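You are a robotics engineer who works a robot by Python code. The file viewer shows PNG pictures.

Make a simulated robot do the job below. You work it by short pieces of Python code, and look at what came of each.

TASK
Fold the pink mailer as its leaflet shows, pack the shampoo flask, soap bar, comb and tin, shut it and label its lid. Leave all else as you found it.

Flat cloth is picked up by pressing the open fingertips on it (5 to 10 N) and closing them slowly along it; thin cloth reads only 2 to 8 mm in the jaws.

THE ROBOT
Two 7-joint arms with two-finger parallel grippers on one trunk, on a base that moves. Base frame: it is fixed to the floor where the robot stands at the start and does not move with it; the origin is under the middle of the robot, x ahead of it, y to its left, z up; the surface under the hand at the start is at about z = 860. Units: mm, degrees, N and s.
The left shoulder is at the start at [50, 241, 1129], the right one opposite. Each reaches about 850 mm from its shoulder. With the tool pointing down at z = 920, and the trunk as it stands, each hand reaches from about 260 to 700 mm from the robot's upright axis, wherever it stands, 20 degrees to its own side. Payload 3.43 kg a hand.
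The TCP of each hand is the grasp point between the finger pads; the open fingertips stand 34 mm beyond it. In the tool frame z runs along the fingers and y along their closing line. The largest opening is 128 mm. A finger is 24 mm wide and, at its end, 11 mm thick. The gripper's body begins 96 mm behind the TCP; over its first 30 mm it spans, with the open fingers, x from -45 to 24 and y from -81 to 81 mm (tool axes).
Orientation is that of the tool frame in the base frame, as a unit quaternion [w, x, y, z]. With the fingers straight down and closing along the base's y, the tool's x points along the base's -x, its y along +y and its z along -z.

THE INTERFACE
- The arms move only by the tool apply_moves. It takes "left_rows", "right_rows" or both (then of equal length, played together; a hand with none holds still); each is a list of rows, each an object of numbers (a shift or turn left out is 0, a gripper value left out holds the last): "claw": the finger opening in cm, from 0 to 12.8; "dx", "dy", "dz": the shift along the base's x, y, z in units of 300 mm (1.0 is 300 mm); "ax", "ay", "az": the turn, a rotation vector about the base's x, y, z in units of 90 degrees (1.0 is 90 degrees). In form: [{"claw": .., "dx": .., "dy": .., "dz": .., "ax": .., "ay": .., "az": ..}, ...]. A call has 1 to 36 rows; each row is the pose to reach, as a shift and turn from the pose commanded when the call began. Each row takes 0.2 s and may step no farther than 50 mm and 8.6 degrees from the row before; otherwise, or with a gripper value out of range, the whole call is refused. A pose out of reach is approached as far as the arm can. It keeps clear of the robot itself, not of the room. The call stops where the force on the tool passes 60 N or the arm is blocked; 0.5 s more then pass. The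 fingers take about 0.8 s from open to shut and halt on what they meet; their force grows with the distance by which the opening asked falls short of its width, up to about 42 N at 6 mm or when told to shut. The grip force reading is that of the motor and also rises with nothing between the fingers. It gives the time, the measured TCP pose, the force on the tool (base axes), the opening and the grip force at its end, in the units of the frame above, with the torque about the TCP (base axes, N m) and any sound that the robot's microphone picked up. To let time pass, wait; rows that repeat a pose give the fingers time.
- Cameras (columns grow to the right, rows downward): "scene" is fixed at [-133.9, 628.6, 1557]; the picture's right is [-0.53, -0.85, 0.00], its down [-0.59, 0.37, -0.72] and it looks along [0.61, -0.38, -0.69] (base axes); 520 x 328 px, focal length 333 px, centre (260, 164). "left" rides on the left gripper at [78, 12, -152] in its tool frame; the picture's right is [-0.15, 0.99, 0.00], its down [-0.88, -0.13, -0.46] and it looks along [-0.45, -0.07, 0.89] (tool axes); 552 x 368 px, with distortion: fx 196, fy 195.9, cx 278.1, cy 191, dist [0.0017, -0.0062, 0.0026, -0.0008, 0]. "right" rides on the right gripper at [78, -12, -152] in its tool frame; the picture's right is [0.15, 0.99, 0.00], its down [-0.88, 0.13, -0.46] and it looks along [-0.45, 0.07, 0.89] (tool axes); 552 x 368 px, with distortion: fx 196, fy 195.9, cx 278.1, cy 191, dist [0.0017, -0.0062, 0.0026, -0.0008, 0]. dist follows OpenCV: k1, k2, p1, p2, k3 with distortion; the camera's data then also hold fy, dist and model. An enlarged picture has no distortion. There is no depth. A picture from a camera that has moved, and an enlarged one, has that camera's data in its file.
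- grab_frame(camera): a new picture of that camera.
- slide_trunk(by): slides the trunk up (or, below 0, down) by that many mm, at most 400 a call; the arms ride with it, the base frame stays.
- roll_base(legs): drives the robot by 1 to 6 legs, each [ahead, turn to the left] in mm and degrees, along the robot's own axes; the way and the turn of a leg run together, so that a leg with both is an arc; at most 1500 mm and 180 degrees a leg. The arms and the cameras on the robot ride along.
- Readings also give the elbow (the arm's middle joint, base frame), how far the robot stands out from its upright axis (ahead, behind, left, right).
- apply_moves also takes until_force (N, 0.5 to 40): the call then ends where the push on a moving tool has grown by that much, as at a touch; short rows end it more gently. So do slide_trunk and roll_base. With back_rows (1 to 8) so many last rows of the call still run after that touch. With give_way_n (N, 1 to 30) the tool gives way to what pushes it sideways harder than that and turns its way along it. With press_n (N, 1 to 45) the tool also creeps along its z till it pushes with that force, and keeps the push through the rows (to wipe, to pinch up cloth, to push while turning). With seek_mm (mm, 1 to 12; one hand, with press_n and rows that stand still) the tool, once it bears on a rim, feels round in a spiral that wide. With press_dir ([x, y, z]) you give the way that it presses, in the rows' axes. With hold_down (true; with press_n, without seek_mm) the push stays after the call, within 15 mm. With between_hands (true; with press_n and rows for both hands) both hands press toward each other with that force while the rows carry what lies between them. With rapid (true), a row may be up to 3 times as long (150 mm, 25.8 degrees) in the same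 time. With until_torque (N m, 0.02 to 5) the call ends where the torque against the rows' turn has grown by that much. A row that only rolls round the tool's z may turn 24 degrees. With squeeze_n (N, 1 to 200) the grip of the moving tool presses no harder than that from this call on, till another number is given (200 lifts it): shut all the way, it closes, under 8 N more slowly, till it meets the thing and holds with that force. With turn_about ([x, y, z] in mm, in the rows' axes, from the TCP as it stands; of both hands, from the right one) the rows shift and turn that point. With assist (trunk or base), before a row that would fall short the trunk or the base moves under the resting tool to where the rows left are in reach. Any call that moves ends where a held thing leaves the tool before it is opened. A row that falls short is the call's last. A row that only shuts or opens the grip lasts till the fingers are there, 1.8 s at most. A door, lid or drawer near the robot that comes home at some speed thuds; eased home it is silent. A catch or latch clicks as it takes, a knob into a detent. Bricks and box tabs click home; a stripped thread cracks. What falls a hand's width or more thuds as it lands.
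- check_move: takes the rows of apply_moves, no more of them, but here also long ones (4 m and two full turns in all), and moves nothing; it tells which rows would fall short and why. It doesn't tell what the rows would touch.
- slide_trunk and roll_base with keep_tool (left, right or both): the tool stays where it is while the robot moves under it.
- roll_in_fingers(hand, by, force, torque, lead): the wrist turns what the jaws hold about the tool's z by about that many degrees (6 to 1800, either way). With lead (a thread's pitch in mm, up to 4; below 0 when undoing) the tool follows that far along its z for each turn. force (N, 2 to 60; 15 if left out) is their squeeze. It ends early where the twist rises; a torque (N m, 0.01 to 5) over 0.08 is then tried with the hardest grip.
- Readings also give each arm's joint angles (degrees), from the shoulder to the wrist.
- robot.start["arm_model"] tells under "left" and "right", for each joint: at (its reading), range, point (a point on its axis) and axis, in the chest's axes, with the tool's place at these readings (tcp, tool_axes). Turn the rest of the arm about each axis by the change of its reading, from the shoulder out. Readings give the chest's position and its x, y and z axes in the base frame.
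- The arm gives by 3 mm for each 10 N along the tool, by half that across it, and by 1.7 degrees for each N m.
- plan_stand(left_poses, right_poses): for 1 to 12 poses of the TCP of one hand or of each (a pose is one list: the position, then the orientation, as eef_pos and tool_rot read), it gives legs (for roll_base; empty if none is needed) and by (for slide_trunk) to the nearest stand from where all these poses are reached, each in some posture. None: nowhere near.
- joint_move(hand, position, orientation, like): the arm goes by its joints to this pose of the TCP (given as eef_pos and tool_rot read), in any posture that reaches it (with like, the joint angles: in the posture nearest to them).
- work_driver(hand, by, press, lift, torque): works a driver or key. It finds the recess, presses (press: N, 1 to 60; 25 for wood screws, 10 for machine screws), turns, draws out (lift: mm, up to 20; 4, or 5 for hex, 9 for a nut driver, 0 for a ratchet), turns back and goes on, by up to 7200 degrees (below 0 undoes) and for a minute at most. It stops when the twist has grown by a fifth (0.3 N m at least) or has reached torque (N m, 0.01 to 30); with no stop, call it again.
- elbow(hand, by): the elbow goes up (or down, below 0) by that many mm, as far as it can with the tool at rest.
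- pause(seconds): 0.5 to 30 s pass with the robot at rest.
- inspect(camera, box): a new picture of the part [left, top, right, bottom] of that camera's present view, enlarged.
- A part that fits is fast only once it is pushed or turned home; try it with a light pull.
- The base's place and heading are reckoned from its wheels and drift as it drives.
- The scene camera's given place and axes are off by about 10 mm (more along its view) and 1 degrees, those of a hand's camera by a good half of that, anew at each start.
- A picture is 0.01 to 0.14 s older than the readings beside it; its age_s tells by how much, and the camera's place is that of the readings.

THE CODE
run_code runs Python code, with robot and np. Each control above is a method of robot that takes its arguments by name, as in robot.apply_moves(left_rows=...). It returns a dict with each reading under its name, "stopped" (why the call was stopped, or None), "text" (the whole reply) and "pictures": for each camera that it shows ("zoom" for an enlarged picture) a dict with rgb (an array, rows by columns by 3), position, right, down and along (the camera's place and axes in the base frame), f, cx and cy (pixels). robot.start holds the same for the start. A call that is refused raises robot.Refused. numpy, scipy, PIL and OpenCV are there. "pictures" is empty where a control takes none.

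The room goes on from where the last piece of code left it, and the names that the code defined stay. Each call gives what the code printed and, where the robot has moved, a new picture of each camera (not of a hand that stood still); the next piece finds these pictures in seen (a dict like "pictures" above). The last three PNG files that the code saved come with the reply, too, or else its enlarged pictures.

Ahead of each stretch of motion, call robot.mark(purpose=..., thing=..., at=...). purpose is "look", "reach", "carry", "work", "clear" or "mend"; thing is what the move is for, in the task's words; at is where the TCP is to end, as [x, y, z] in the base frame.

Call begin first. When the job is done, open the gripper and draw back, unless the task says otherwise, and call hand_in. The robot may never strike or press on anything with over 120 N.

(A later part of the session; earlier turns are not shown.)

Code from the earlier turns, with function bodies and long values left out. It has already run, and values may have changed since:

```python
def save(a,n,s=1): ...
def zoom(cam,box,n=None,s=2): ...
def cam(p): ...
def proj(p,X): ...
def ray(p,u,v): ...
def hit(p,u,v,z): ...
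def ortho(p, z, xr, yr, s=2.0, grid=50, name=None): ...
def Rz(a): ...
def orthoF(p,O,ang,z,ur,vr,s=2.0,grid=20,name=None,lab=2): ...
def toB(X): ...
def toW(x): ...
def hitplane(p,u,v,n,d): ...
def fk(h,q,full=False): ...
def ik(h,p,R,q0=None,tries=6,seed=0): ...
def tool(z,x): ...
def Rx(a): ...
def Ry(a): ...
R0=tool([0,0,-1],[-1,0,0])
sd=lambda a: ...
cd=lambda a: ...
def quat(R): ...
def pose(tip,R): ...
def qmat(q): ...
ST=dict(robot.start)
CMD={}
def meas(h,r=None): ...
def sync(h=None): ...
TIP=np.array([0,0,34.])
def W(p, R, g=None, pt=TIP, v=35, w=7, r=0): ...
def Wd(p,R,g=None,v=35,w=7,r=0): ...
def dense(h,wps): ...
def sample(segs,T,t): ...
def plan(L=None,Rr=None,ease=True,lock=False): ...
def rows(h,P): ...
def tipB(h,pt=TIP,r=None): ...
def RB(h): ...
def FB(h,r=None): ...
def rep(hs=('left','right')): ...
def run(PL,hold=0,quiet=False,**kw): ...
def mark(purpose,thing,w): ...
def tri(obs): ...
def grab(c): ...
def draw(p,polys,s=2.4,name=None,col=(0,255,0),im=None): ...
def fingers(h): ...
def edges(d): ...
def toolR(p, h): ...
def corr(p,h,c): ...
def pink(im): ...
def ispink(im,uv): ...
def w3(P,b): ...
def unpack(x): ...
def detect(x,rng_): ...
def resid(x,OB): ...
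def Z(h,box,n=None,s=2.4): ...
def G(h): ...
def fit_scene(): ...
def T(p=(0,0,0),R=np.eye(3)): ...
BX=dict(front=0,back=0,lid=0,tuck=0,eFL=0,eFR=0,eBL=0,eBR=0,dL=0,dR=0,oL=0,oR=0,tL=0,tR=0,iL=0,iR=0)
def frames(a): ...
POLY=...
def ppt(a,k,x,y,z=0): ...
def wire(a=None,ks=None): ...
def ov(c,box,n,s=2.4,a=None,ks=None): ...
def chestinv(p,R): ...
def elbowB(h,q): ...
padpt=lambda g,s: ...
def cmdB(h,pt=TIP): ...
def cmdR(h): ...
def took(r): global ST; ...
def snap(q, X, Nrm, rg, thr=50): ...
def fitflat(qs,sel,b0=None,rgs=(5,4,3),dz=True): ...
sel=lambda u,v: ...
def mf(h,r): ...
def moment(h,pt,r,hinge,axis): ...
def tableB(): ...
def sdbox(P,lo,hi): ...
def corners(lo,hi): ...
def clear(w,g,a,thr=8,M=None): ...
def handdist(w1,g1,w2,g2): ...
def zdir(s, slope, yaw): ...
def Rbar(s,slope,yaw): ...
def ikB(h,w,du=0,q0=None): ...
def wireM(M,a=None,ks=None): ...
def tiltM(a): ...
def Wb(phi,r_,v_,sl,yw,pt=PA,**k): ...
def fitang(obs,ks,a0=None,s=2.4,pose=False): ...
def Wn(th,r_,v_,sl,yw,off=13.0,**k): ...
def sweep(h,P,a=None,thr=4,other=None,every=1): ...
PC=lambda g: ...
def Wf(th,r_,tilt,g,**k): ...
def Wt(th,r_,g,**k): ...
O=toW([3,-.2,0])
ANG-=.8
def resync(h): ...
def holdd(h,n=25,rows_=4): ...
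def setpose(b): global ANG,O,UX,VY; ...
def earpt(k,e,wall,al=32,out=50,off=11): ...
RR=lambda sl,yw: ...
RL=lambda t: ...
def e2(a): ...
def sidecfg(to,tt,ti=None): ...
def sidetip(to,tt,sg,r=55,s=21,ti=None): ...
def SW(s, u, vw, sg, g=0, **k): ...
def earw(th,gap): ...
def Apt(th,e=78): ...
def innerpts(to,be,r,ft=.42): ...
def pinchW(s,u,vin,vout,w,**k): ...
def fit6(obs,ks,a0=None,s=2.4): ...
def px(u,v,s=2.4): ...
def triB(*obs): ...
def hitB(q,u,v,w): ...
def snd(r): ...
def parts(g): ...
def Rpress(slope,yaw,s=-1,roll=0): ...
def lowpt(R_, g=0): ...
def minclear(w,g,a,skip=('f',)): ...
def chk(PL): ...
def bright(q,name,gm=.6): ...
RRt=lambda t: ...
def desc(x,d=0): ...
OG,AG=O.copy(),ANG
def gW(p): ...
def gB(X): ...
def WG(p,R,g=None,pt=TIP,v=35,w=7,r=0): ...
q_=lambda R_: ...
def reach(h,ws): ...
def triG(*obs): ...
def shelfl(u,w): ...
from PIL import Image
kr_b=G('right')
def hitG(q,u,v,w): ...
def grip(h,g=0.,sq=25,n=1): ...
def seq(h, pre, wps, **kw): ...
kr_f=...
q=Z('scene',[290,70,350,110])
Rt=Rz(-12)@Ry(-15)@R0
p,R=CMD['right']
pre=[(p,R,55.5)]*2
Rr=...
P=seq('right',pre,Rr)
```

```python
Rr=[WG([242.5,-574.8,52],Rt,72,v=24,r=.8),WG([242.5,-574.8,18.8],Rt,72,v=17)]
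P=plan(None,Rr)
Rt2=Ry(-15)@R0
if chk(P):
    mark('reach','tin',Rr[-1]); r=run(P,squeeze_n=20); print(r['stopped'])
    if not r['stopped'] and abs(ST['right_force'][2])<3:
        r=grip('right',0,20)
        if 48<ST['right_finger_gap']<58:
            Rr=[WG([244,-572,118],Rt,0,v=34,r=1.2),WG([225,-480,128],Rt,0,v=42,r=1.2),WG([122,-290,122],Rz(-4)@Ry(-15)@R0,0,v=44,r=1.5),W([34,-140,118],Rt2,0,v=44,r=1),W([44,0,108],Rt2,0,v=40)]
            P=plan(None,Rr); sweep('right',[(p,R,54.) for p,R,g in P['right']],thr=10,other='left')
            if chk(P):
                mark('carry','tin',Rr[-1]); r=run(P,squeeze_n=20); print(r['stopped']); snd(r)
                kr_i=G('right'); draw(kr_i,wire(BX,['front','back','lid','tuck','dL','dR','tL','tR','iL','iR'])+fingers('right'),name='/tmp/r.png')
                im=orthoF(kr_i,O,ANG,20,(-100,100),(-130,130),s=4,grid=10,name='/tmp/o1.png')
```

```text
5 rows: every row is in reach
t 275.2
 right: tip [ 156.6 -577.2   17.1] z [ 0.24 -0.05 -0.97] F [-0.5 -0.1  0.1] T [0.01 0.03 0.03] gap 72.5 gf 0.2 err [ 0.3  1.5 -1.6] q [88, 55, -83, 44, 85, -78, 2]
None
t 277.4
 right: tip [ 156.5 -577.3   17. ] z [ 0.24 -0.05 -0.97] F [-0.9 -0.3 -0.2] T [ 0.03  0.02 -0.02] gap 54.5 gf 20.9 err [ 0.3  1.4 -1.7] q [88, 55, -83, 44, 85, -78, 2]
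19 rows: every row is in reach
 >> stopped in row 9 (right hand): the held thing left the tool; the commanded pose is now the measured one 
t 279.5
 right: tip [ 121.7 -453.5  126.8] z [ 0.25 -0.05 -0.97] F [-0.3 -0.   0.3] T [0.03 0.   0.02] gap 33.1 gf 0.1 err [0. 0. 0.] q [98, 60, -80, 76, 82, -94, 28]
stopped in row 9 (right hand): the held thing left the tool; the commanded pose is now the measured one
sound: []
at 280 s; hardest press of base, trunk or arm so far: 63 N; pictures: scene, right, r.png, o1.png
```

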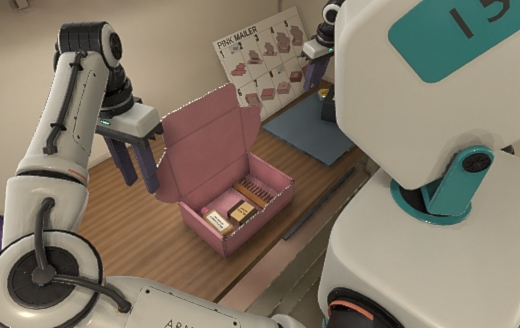

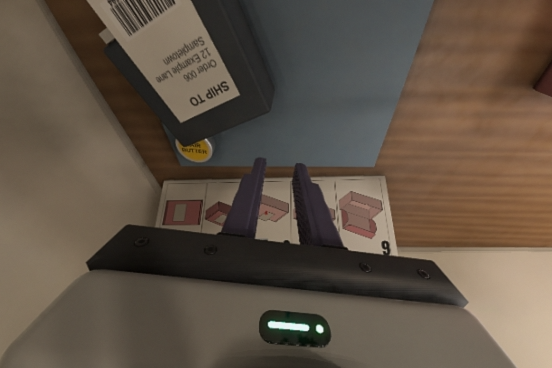

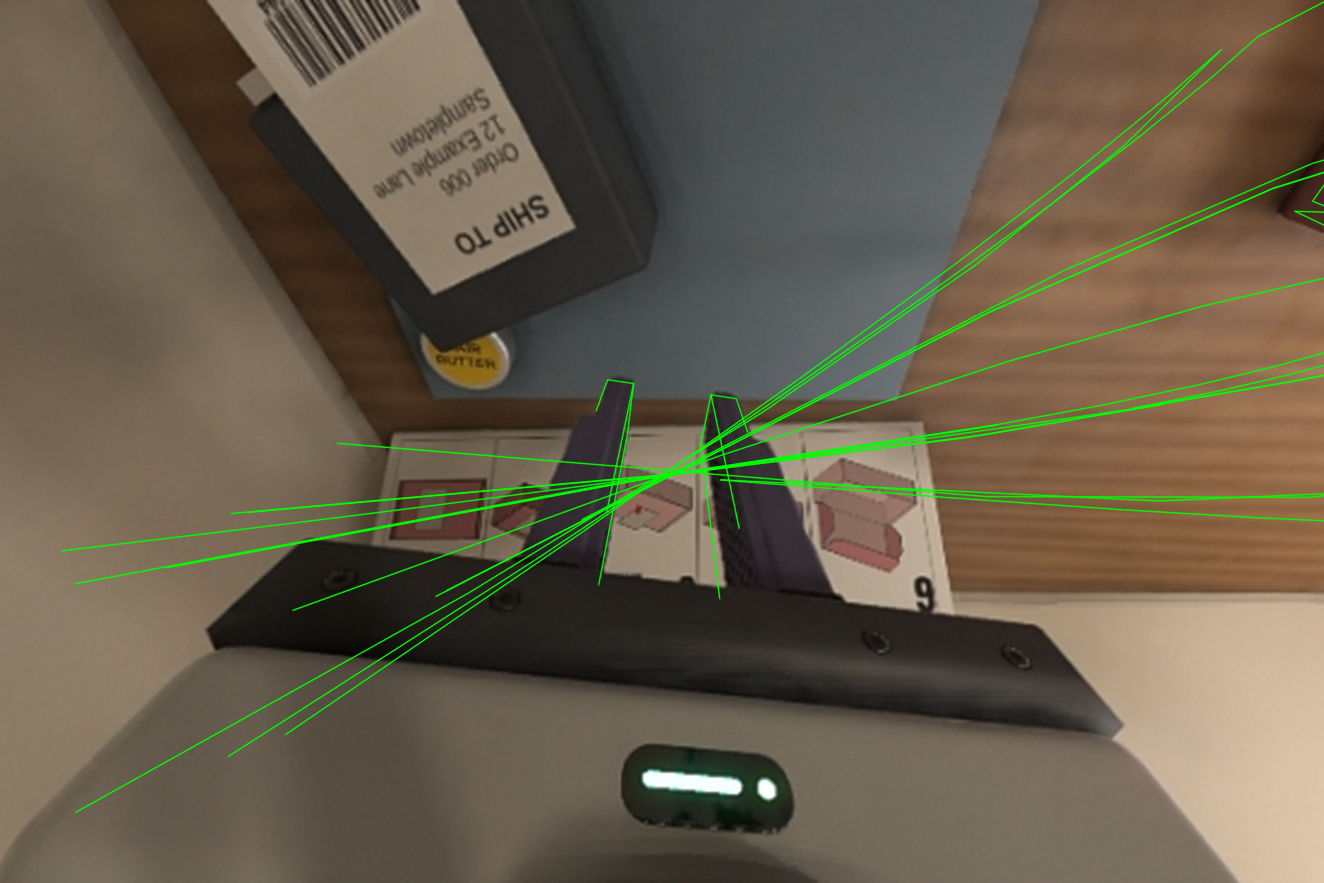

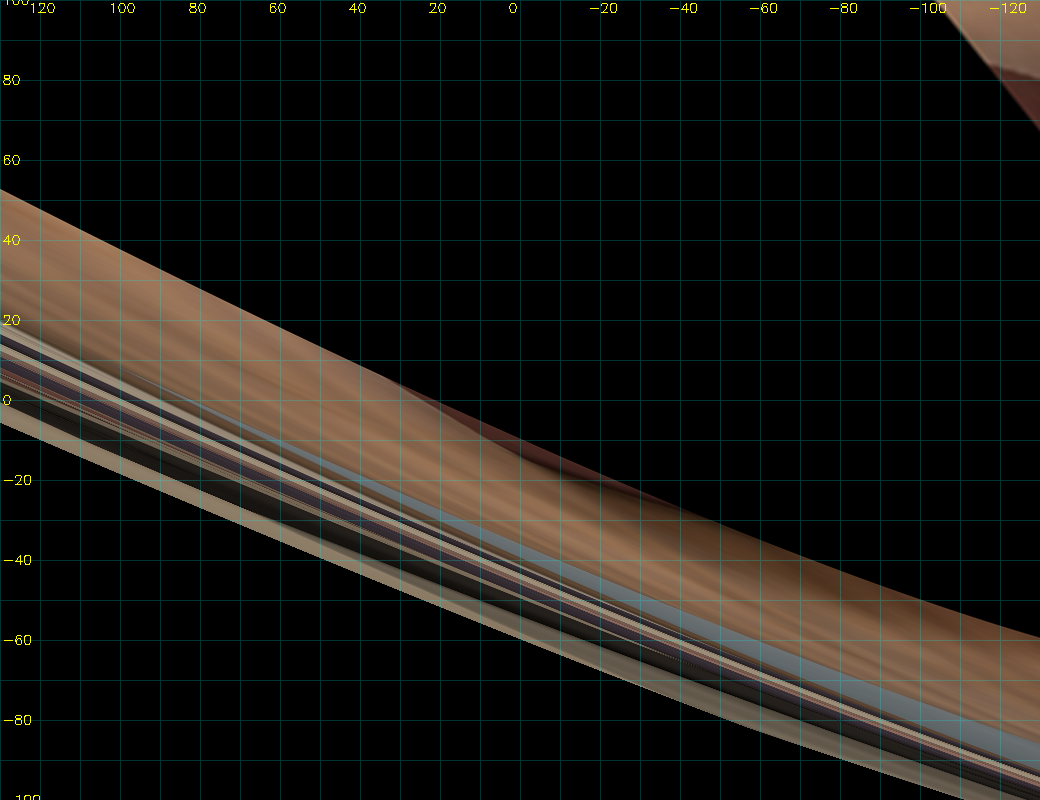

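```python
print(r['text'][:900])
q=Z('right',[160,120,240,175]); kr_j=q
Image.fromarray(q['rgb']).resize((1104,int(1104*q['rgb'].shape[0]/q['rgb'].shape[1])),Image.LANCZOS).save('/tmp/r.png')
im=orthoF(q,OG,AG,33,(160,300),(-650,-490),s=5,grid=10,name='/tmp/o1.png'); print(gB(q['position']))
q=Z('scene',[305,80,345,106]); ks_t=q
Image.fromarray(q['rgb']).resize((1040,int(1040*q['rgb'].shape[0]/q['rgb'].shape[1])),Image.LANCZOS).save('/tmp/s.png')
```

```text
t: 279.5
left_eef_pos: [340.7, 601.8, 1137.9]
left_tool_rot: [0.002, 0.461, 0.887, 0.002]
left_force: [0.0, 0.1, -0.1]
left_ft_torque: [0.01, -0.01, 0.01]
left_finger_gap: 39.2
left_gripper_force: 0.1
left_joint angles: [122.9, 33.1, -96.5, 76.5, 114.2, -107.3, -26.0]
left_elbow: [83.5, 722.0, 1276.4]
right_eef_pos: [595.6, -8.0, 1019.7]
right_tool_rot: [0.129, -0.037, 0.991, 0.001]
right_force: [-0.3, -0.1, 0.3]
right_ft_torque: [0.03, 0.01, 0.02]
right_finger_gap: 33.1
right_gripper_force: 0.1
right_joint angles: [98.2, 60.1, -80.4, 76.2, 82.5, -94.4, 27.6]
right_elbow: [283.9, -152.3, 1162.5]
right joints allow a turn about the tool's z of: [140.0, -200.0]
trunk travel left (down, up): [-302.0, 99.0]
robot x, y, heading: [-69.9, 263.3, 16.8]
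stands out: [583.0, 280.0, 460.0, 561.0]
chest position: [-69.7, 264.3, 1130.2]
chest axes: [[0.9575, 0.2884, 0.0], [-0.2884, 0.9575, -0.0001], [
[  82.80525698 -436.22994595  289.23982044]
at 281 s; hardest press of base, trunk or arm so far: 63 N; pictures: r.png, o1.png, s.png
```

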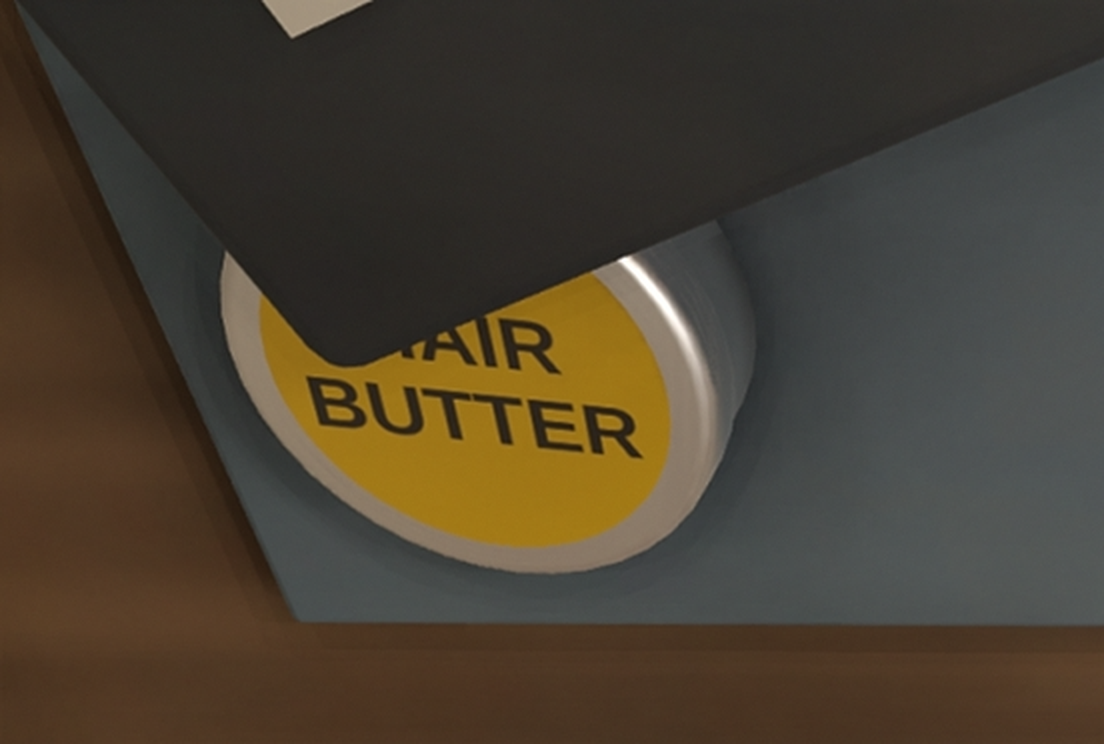

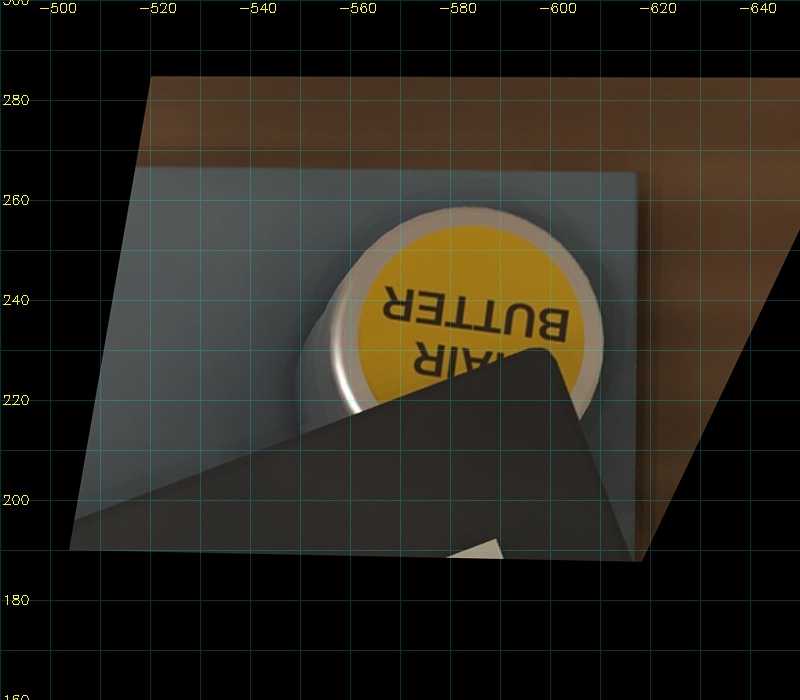

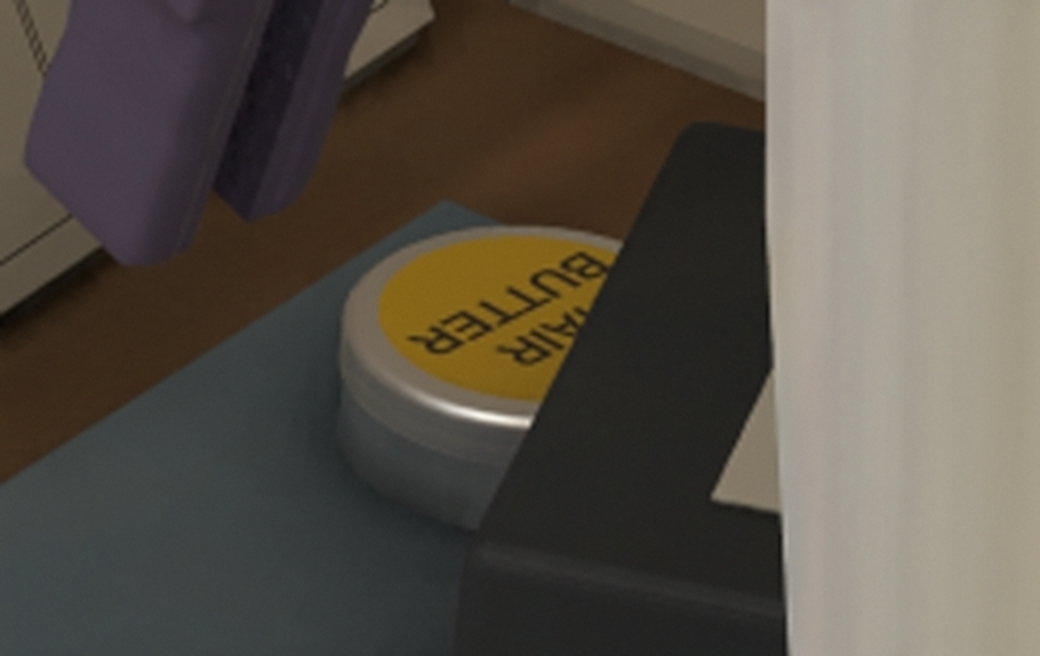

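```python
def P2(q,u,v,s): return (q,(u+.5)/s-.5,(v+.5)/s-.5)
for a,b in [((640,457),(408,339)),((560,373),(498,347)),((316,425),(606,262))]:
    X,e=tri([P2(kr_j,*a,2),P2(ks_t,*b,2)]); print(gB(X).round(1),e)
# mat corner and dispenser corner
X,e=tri([P2(kr_j,297,620,2),P2(ks_t,447,202,2)]); print('mat',gB(X).round(1),e)
X,e=tri([P2(kr_j,347,366,2),P2(ks_t,690,124,2)]); print('disp',gB(X).round(1),e)
X,e=tri([P2(kr_j,294,37,2),P2(ks_t,711,497,2)]); print('lab?',gB(X).round(1),e)
for psi,th in [(-12,12),(-20,10),(-20,7),(-25,4)]:
    Rt=Rz(psi)@Ry(-th)@R0
    ws=[WG([232,-583,60],Rt),WG([232,-583,15],Rt)]
    print(psi,th,[ikB('right',w) for w in ws],reach('right',ws)[:150])
```

```text
[ 239.9 -567.1   33.4] [2.2, 2.2]
[ 228.3 -572.9   34.1] [2.4, 2.4]
[ 233.2 -604.4   33.2] [4.2, 4.2]
mat [ 276.  -630.4   14.1] [2.4, 2.4]
disp [ 196.9 -564.1   86.7] [2.4, 2.4]
lab? [ 207.4 -609.2   -1.5] [0.5, 0.5]
-12 12 [(0.0, [93, 53, -81, 38, 83, -86, -2], [-193.0, -486.0, 284.0]), (0.0, [86, 54, -77, 40, 81, -82, -1], [-196.0, -489.0, 260.0])] every row is in reach
-20 10 [(0.0, [94, 50, -82, 33, 81, -88, 4], [-179.0, -472.0, 287.0]), (0.0, [87, 51, -78, 35, 80, -84, 5], [-183.0, -477.0, 263.0])] every row is in reach
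-20 7 [(0.0, [94, 40, -72, 14, 71, -91, -5], [-147.0, -432.0, 294.0]), (0.0, [88, 43, -73, 20, 75, -87, -2], [-156.0, -446.0, 268.0])] every row is in reach
-25 4 [(10.0, [95, 37, -76, 8, 73, -91, -3], [-138.0, -417.0, 300.0]), (7.9, [90, 37, -76, 8, 76, -87, -3], [-136.0, -418.0, 277.0])] right hand would fall short: row 1, 2 (row 1: the arm is stretched; short by 15.0 mm and 2.0 degrees; no clear posture reaches the last pose from here
at 281 s; hardest press of base, trunk or arm so far: 63 N; pictures: scene, right
```

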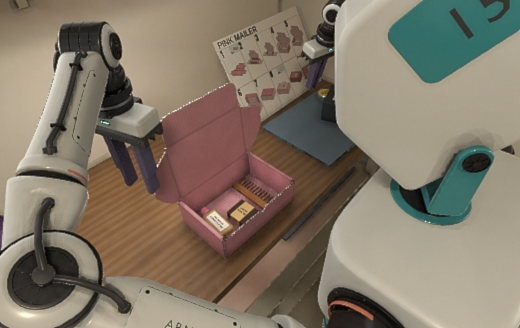

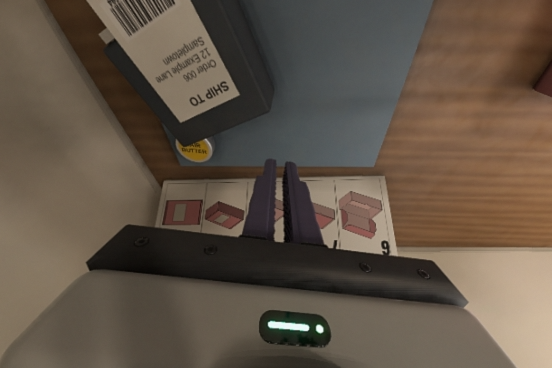

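```python
Rt=Rz(-12)@Ry(-12)@R0
Rr=[WG([228,-545,112],Rt,70,v=36,r=1.2),WG([231,-584,72],Rt,70,v=28)]
P=plan(None,Rr)
if chk(P):
    mark('mend','tin',Rr[-1]); r=run(P,squeeze_n=30); print(r['stopped']); snd(r)
    kr_h=G('right'); q=Z('right',[215,110,335,190]); im=orthoF(q,OG,AG,33,(170,290),(-650,-520),s=6,grid=10,name='/tmp/o1.png'); print(gB(kr_h['position']))
```

```text
6 rows: every row is in reach
t 282.6
 right: tip [ 145.2 -587.3   70.3] z [ 0.2  -0.04 -0.98] F [ 0.2 -0.5 -0.2] T [ 0.    0.   -0.03] gap 70.5 gf 0.0 err [ 0.1  0.7 -1.8] q [93, 53, -79, 38, 81, -88, -2]
None
sound: []
[ 115.44585753 -570.40785019  239.60626157]
at 283 s; hardest press of base, trunk or arm so far: 63 N; pictures: scene, right, o1.png
```

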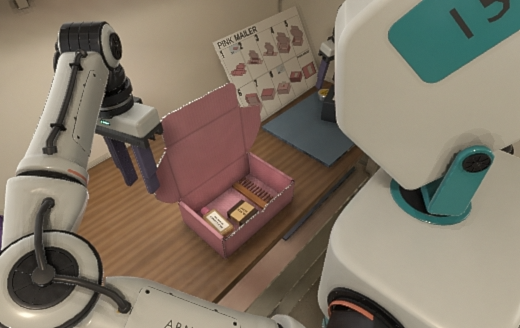

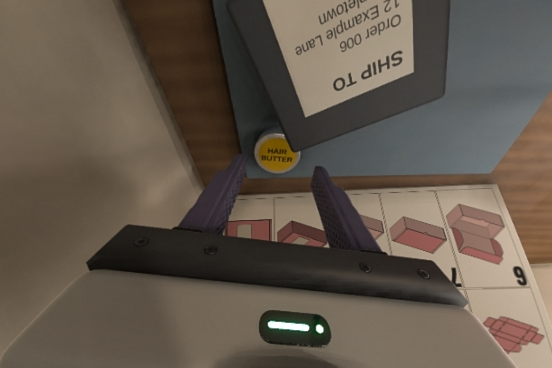

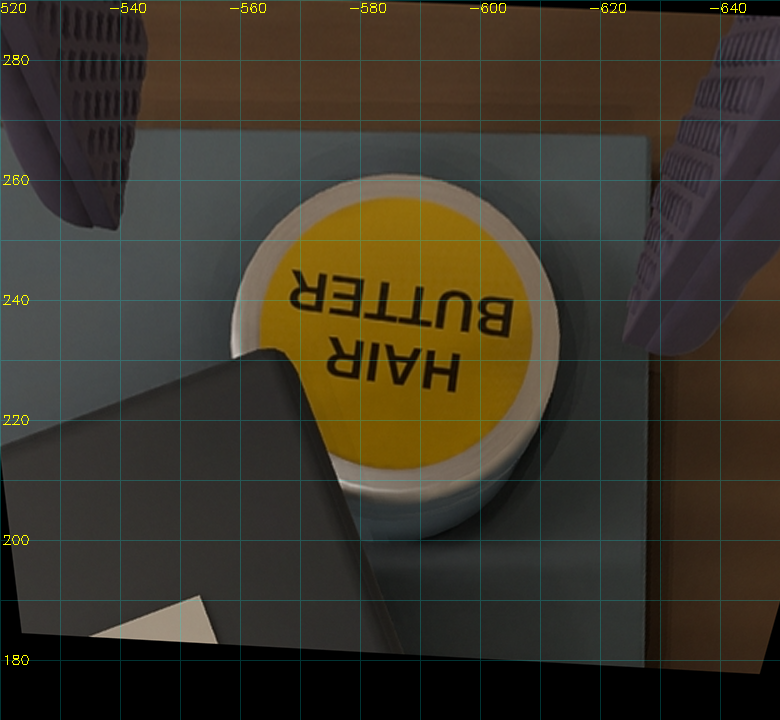

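```python
Rr=[WG([234,-586,42],Rt,67,v=20,r=.6),WG([234.5,-586,17],Rt,65,v=14)]
P=plan(None,Rr)
if chk(P):
    mark('mend','tin',Rr[-1]); r=run(P,squeeze_n=30); print(r['stopped'])
    if not r['stopped'] and abs(ST['right_force'][2])<4:
        r=grip('right',0,30)
    q=Z('right',[215,120,345,210]); Image.fromarray(q['rgb']).resize((1104,int(1104*q['rgb'].shape[0]/q['rgb'].shape[1])),Image.LANCZOS).save('/tmp/r.png')
    q=Z('scene',[305,80,345,106]); Image.fromarray(q['rgb']).resize((1040,int(1040*q['rgb'].shape[0]/q['rgb'].shape[1])),Image.LANCZOS).save('/tmp/s.png')
```

```text
5 rows: every row is in reach
t 284.2
 right: tip [ 149.1 -589.2   15.6] z [ 0.2  -0.04 -0.98] F [-1.1 -0.4 -0.5] T [-0.01  0.03 -0.01] gap 69.0 gf 0.0 err [ 0.7  0.7 -1.4] q [88, 53, -82, 37, 84, -81, -2]
None
t 285.2
 right: tip [ 149.1 -589.2   15.5] z [ 0.2  -0.04 -0.98] F [-0.4 -0.5  0.5] T [-0.02  0.01  0.03] gap 54.0 gf 22.6 err [ 0.7  0.7 -1.5] q [88, 53, -82, 37, 84, -81, -2]
at 285 s; hardest press of base, trunk or arm so far: 63 N; pictures: scene, right, r.png, s.png
```

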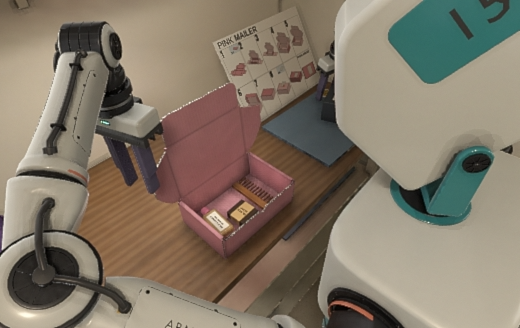

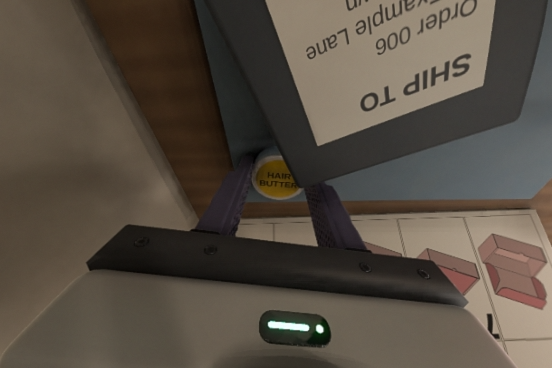

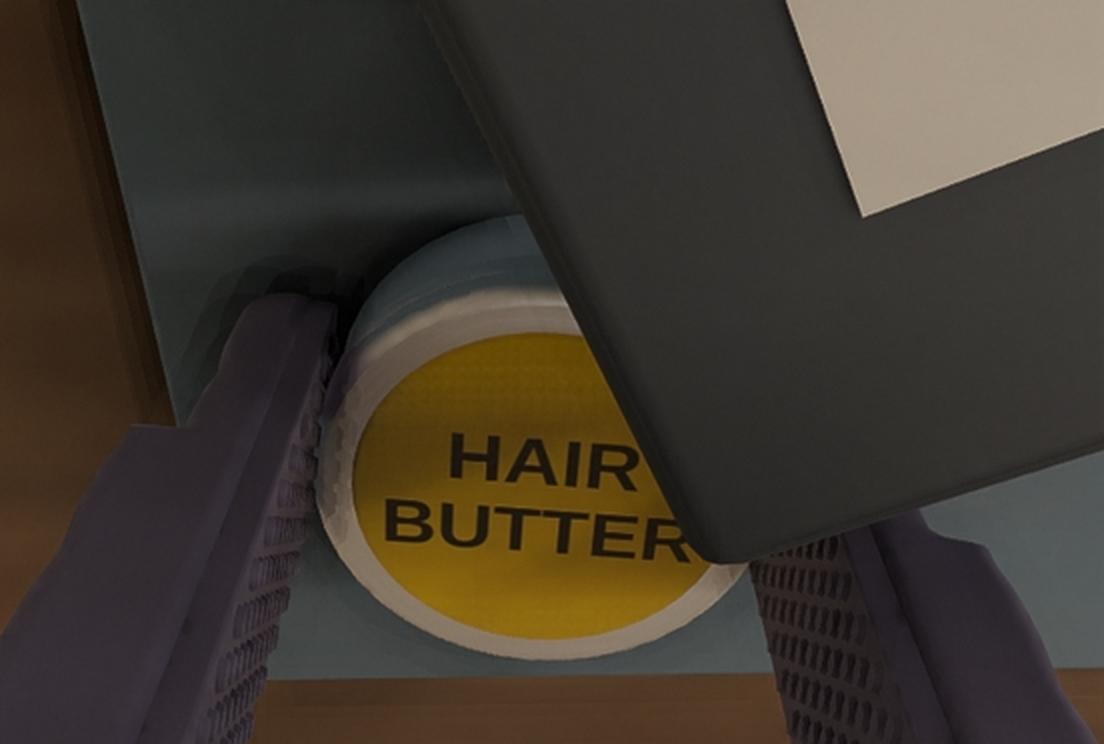

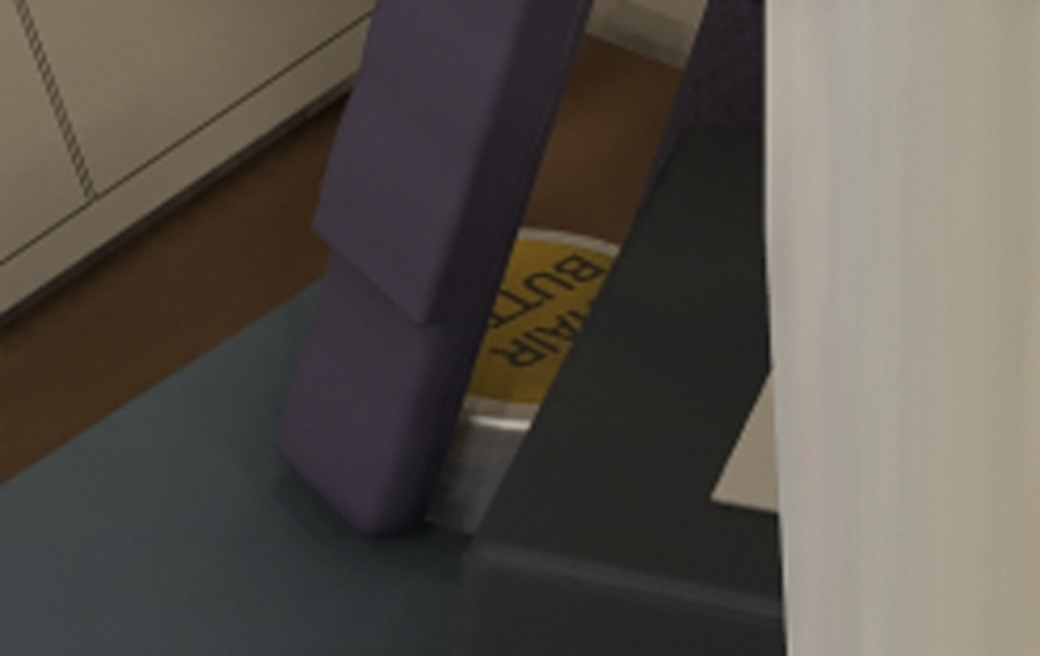

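```python
Rr=[WG([244,-585,29],Rt,0,v=7,r=.8),WG([246,-560,30],Rt,0,v=18,r=.6),WG([240,-470,32],Rt,0,v=32)]
P=plan(None,Rr)
if chk(P):
    mark('carry','tin',W([45,1,6],Rt2)); r=run(P,squeeze_n=30); print(r['stopped']); snd(r)
    q=Z('right',[215,120,345,210]); Image.fromarray(q['rgb']).resize((1104,int(1104*q['rgb'].shape[0]/q['rgb'].shape[1])),Image.LANCZOS).save('/tmp/r.png')
```

```text
8 rows: every row is in reach
t 287.3
 right: tip [ 154.5 -472.    29. ] z [ 0.2  -0.04 -0.98] F [-0.3 -0.   0. ] T [-0.04  0.    0.  ] gap 54.0 gf 22.6 err [ 0.5  1.9 -3. ] q [88, 55, -81, 63, 81, -84, 22]
None
sound: []
at 287 s; hardest press of base, trunk or arm so far: 63 N; pictures: scene, right, r.png
```

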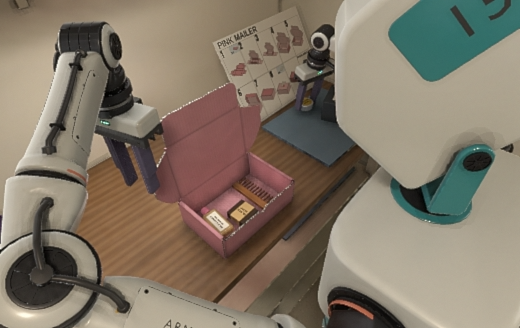

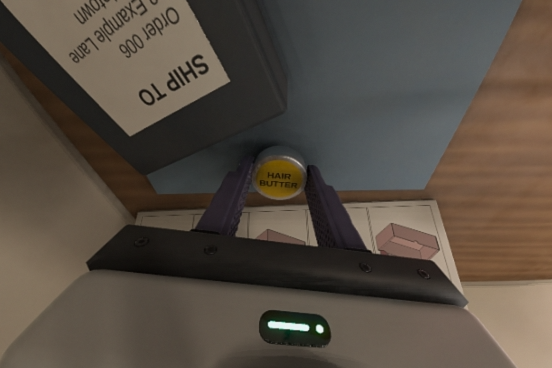

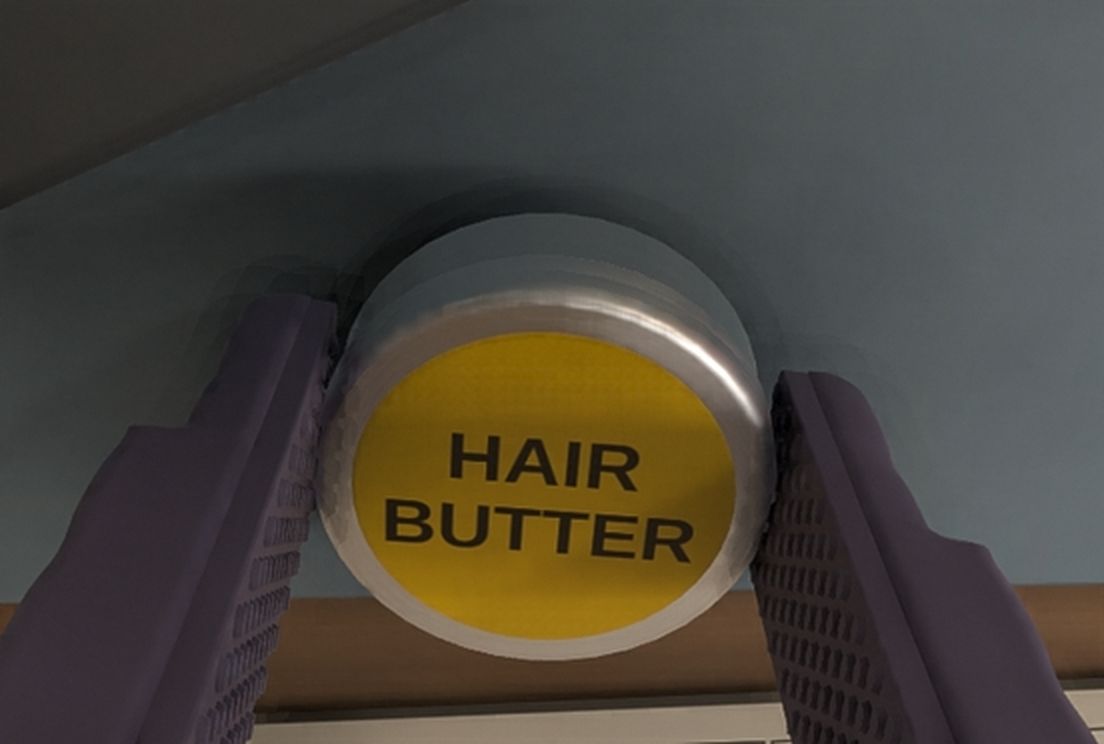

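```python
Rt2=Ry(-13)@R0
Rr=[WG([222,-405,45],Rt,0,v=36,r=1.2),WG([128,-265,104],Rz(-4)@Rt2,0,v=40,r=1.5),W([34,-130,112],Rt2,0,v=40,r=1),W([42,0,106],Rt2,0,v=36)]
P=plan(None,Rr); sweep('right',[(p,R,54.) for p,R,g in P['right']],thr=10,other='left')
if chk(P):
    r=run(P,squeeze_n=30); print(r['stopped']); snd(r)
    kr_i=G('right'); draw(kr_i,wire(BX,['front','back','tL','tR','iL','iR'])+fingers('right'),name='/tmp/r.png')
    im=orthoF(kr_i,O,ANG,20,(-100,100),(-130,130),s=4,grid=10,name='/tmp/o1.png')
```

```text
15 rows: every row is in reach
t 290.7
 right: tip [ 42.7   0.2 105.3] z [ 0.22 -0.   -0.97] F [-0.8 -0.1 -0.3] T [ 0.    0.   -0.03] gap 54.0 gf 22.9 err [ 0.8  0.3 -0.7] q [98, 11, -82, 86, 85, -97, 77]
None
sound: []
at 291 s; hardest press of base, trunk or arm so far: 63 N; pictures: scene, right, r.png, o1.png
```

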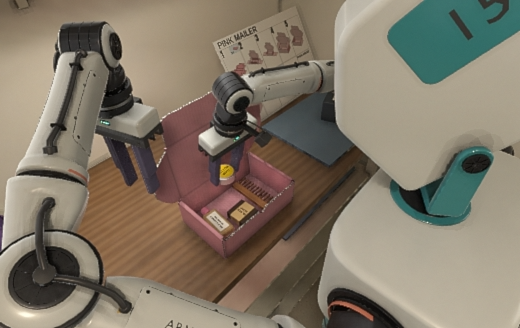

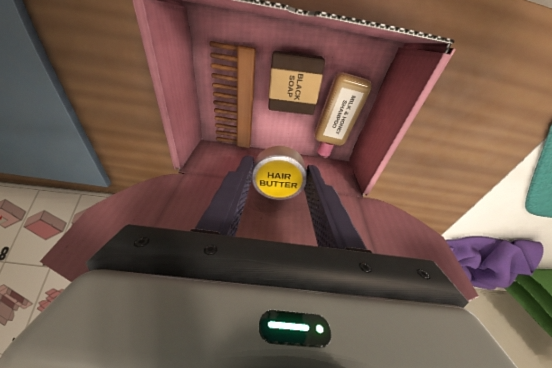

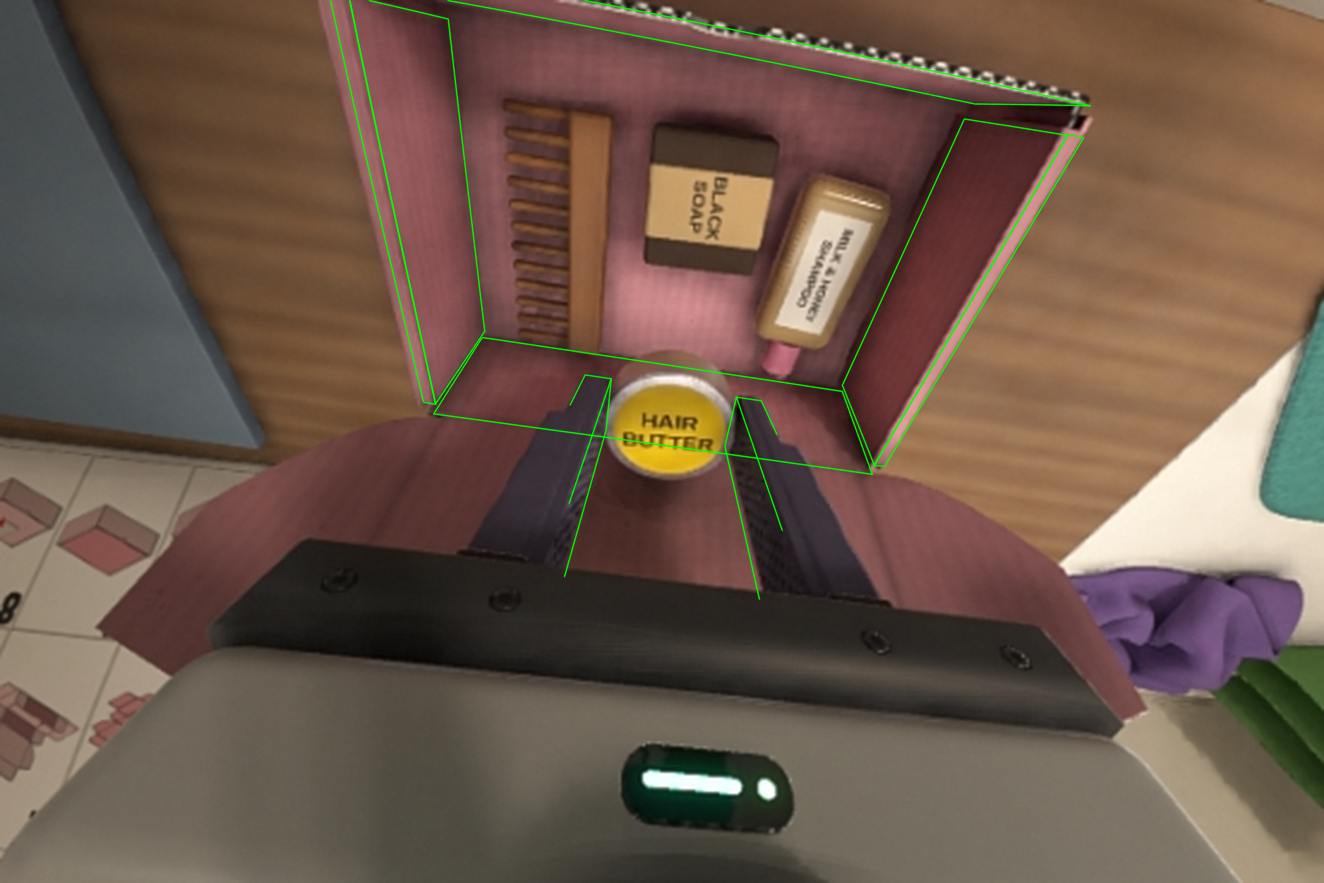

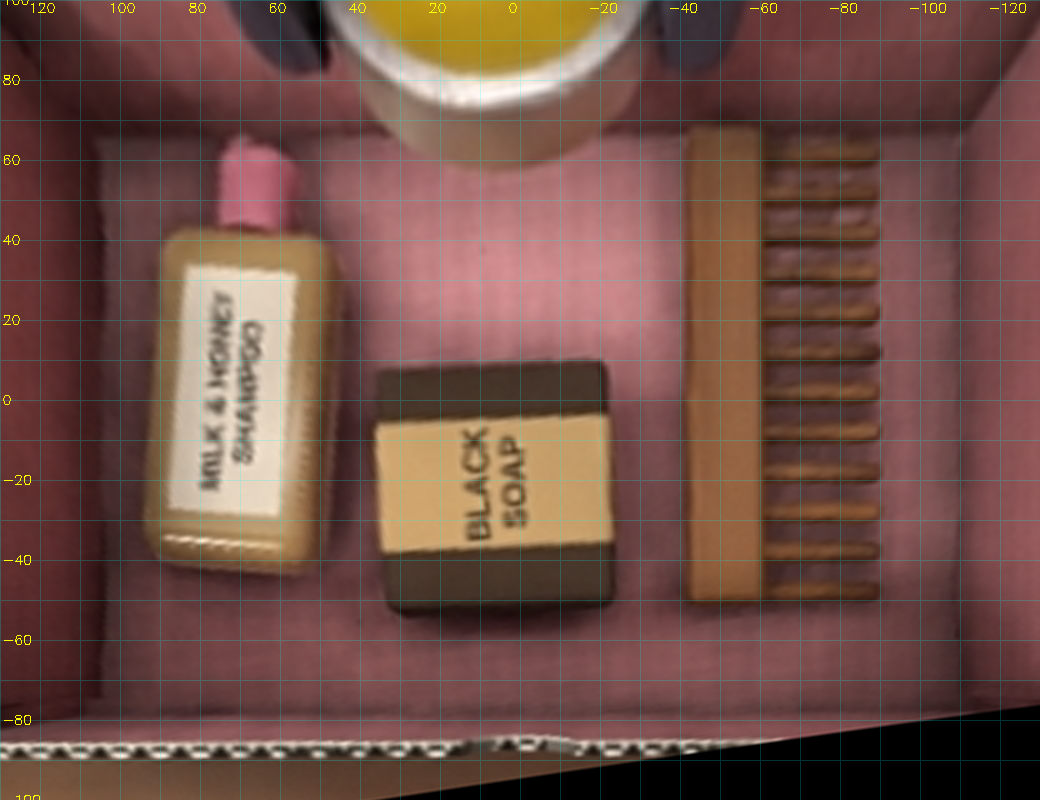

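```python
Rr=[W([44,-0.5,40],Rt2,0,v=32),W([44,-0.5,8.5],Rt2,0,v=15)]
P=plan(None,Rr); sweep('right',[(p,R,60.) for p,R,g in P['right']],thr=6)
if chk(P):
    mark('carry','tin',Rr[-1]); r=run(P,hold=1,squeeze_n=30); print(r['stopped']); snd(r)
    if not r['stopped'] and abs(ST['right_force'][2])<5:
        p,R=CMD['right']; mark('clear','tin',p); r=run({'right':[(p,R,59.)]*2},squeeze_n=30)
print({k:np.round(POLY[k],1).tolist() for k in ['lid','tuck','dL','dR','front']})
```

```text
row 4 [44. -1. 15.] f+/table:12 f-/table:12 999
  row 5 [44. -1.  8.] f+/floor:4 f-/floor:4 f+/table:6 f-/table:6 999
6 rows: every row is in reach
t 292.3
 right: tip [44.2  0.3  8.4] z [ 0.22 -0.   -0.97] F [-0.4 -0.4 -0.9] T [-0.    0.02 -0.01] gap 54.0 gf 22.3 err [ 0.3  0.9 -0.1] q [89, 12, -90, 89, 77, -88, 79]
None
sound: []
t 293.2
 right: tip [44.2  0.3  8.6] z [ 0.22 -0.   -0.97] F [0.7 0.6 0. ] T [-0.01  0.01 -0.02] gap 59.2 gf 0.0 err [0.3 0.9 0.1] q [89, 12, -90, 89, 77, -88, 79]
{'lid': [[0, -112], [153, -112], [153, 112], [0, 112]], 'tuck': [[0.0, -106.7], [50.0, -106.7], [66.0, -101.0], [72.0, -87.0], [72.0, 87.0], [66.0, 101.0], [50.0, 106.7], [0.0, 106.7]], 'dL': [[2, 0], [5, 12], [13, 26], [27, 41], [46, 56], [68, 68], [122, 68], [146, 0]], 'dR': [[2, 0], [5, -12], [13, -26], [27, -41], [46, -56], [68, -68], [122, -68], [146, 0]], 'front': [[0.0, -119.3], [-77.2, -119.3], [-77.2, 119.3], [0.0, 119.3]]}
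at 293 s; hardest press of base, trunk or arm so far: 63 N; pictures: scene, right
```

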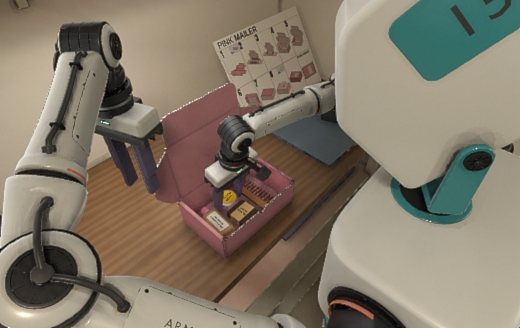

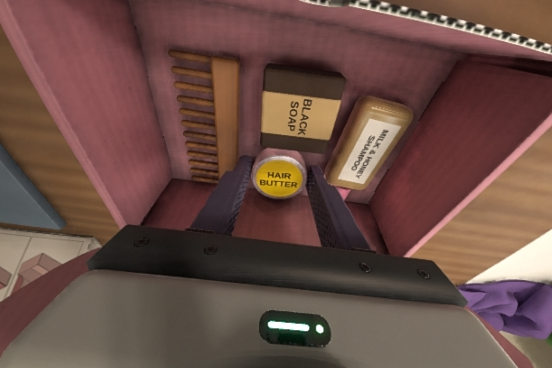

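```python
q=Z('scene',[130,70,330,280]); ks_l=q
draw(q,wire(BX,['front','back','lid','tuck','dL','dR','tL','tR','oL']),name='/tmp/s.png')
draw(kr_i,wire(BX,['dL','dR']),name='/tmp/r.png')
q=G('left'); kl_l=q
am=robot.start['arm_model']['right']; print(am)
```

```text
{'at': [89.55, 9.97, -64.7, 87.26, 88.22, -115.17, 76.78], 'range': [[-66.0, 170.0], [-23.0, 147.0], [-147.0, 147.0], [2.0, 144.0], [-164.0, 164.0], [-115.0, 115.0], [-172.0, 172.0]], 'point': [[50.0, -176.7, 0.0], [50.0, -241.1, 0.0], [141.6, -257.3, -0.7], [358.5, -277.0, 6.1], [397.9, -196.7, 46.4], [440.1, -17.0, 133.1], [440.1, -17.0, 78.1]], 'axis': [[0.0, -1.0, 0.0], [-0.0078, 0.0, -1.0], [0.9849, -0.1732, -0.0077], [-0.0669, -0.4209, 0.9047], [0.2069, 0.8811, 0.4252], [0.9735, -0.2286, 0.0], [0.0, -0.0001, -1.0]], 'slides': [False, False, False, False, False, False, False], 'tcp': [440.1, -17.0, -102.9], 'tool_axes': [[-1.0, -0.0001, 0.0], [-0.0001, 1.0, -0.0001], [0.0, -0.0001, -1.0]]}
at 293 s; hardest press of base, trunk or arm so far: 63 N; pictures: s.png, r.png
```

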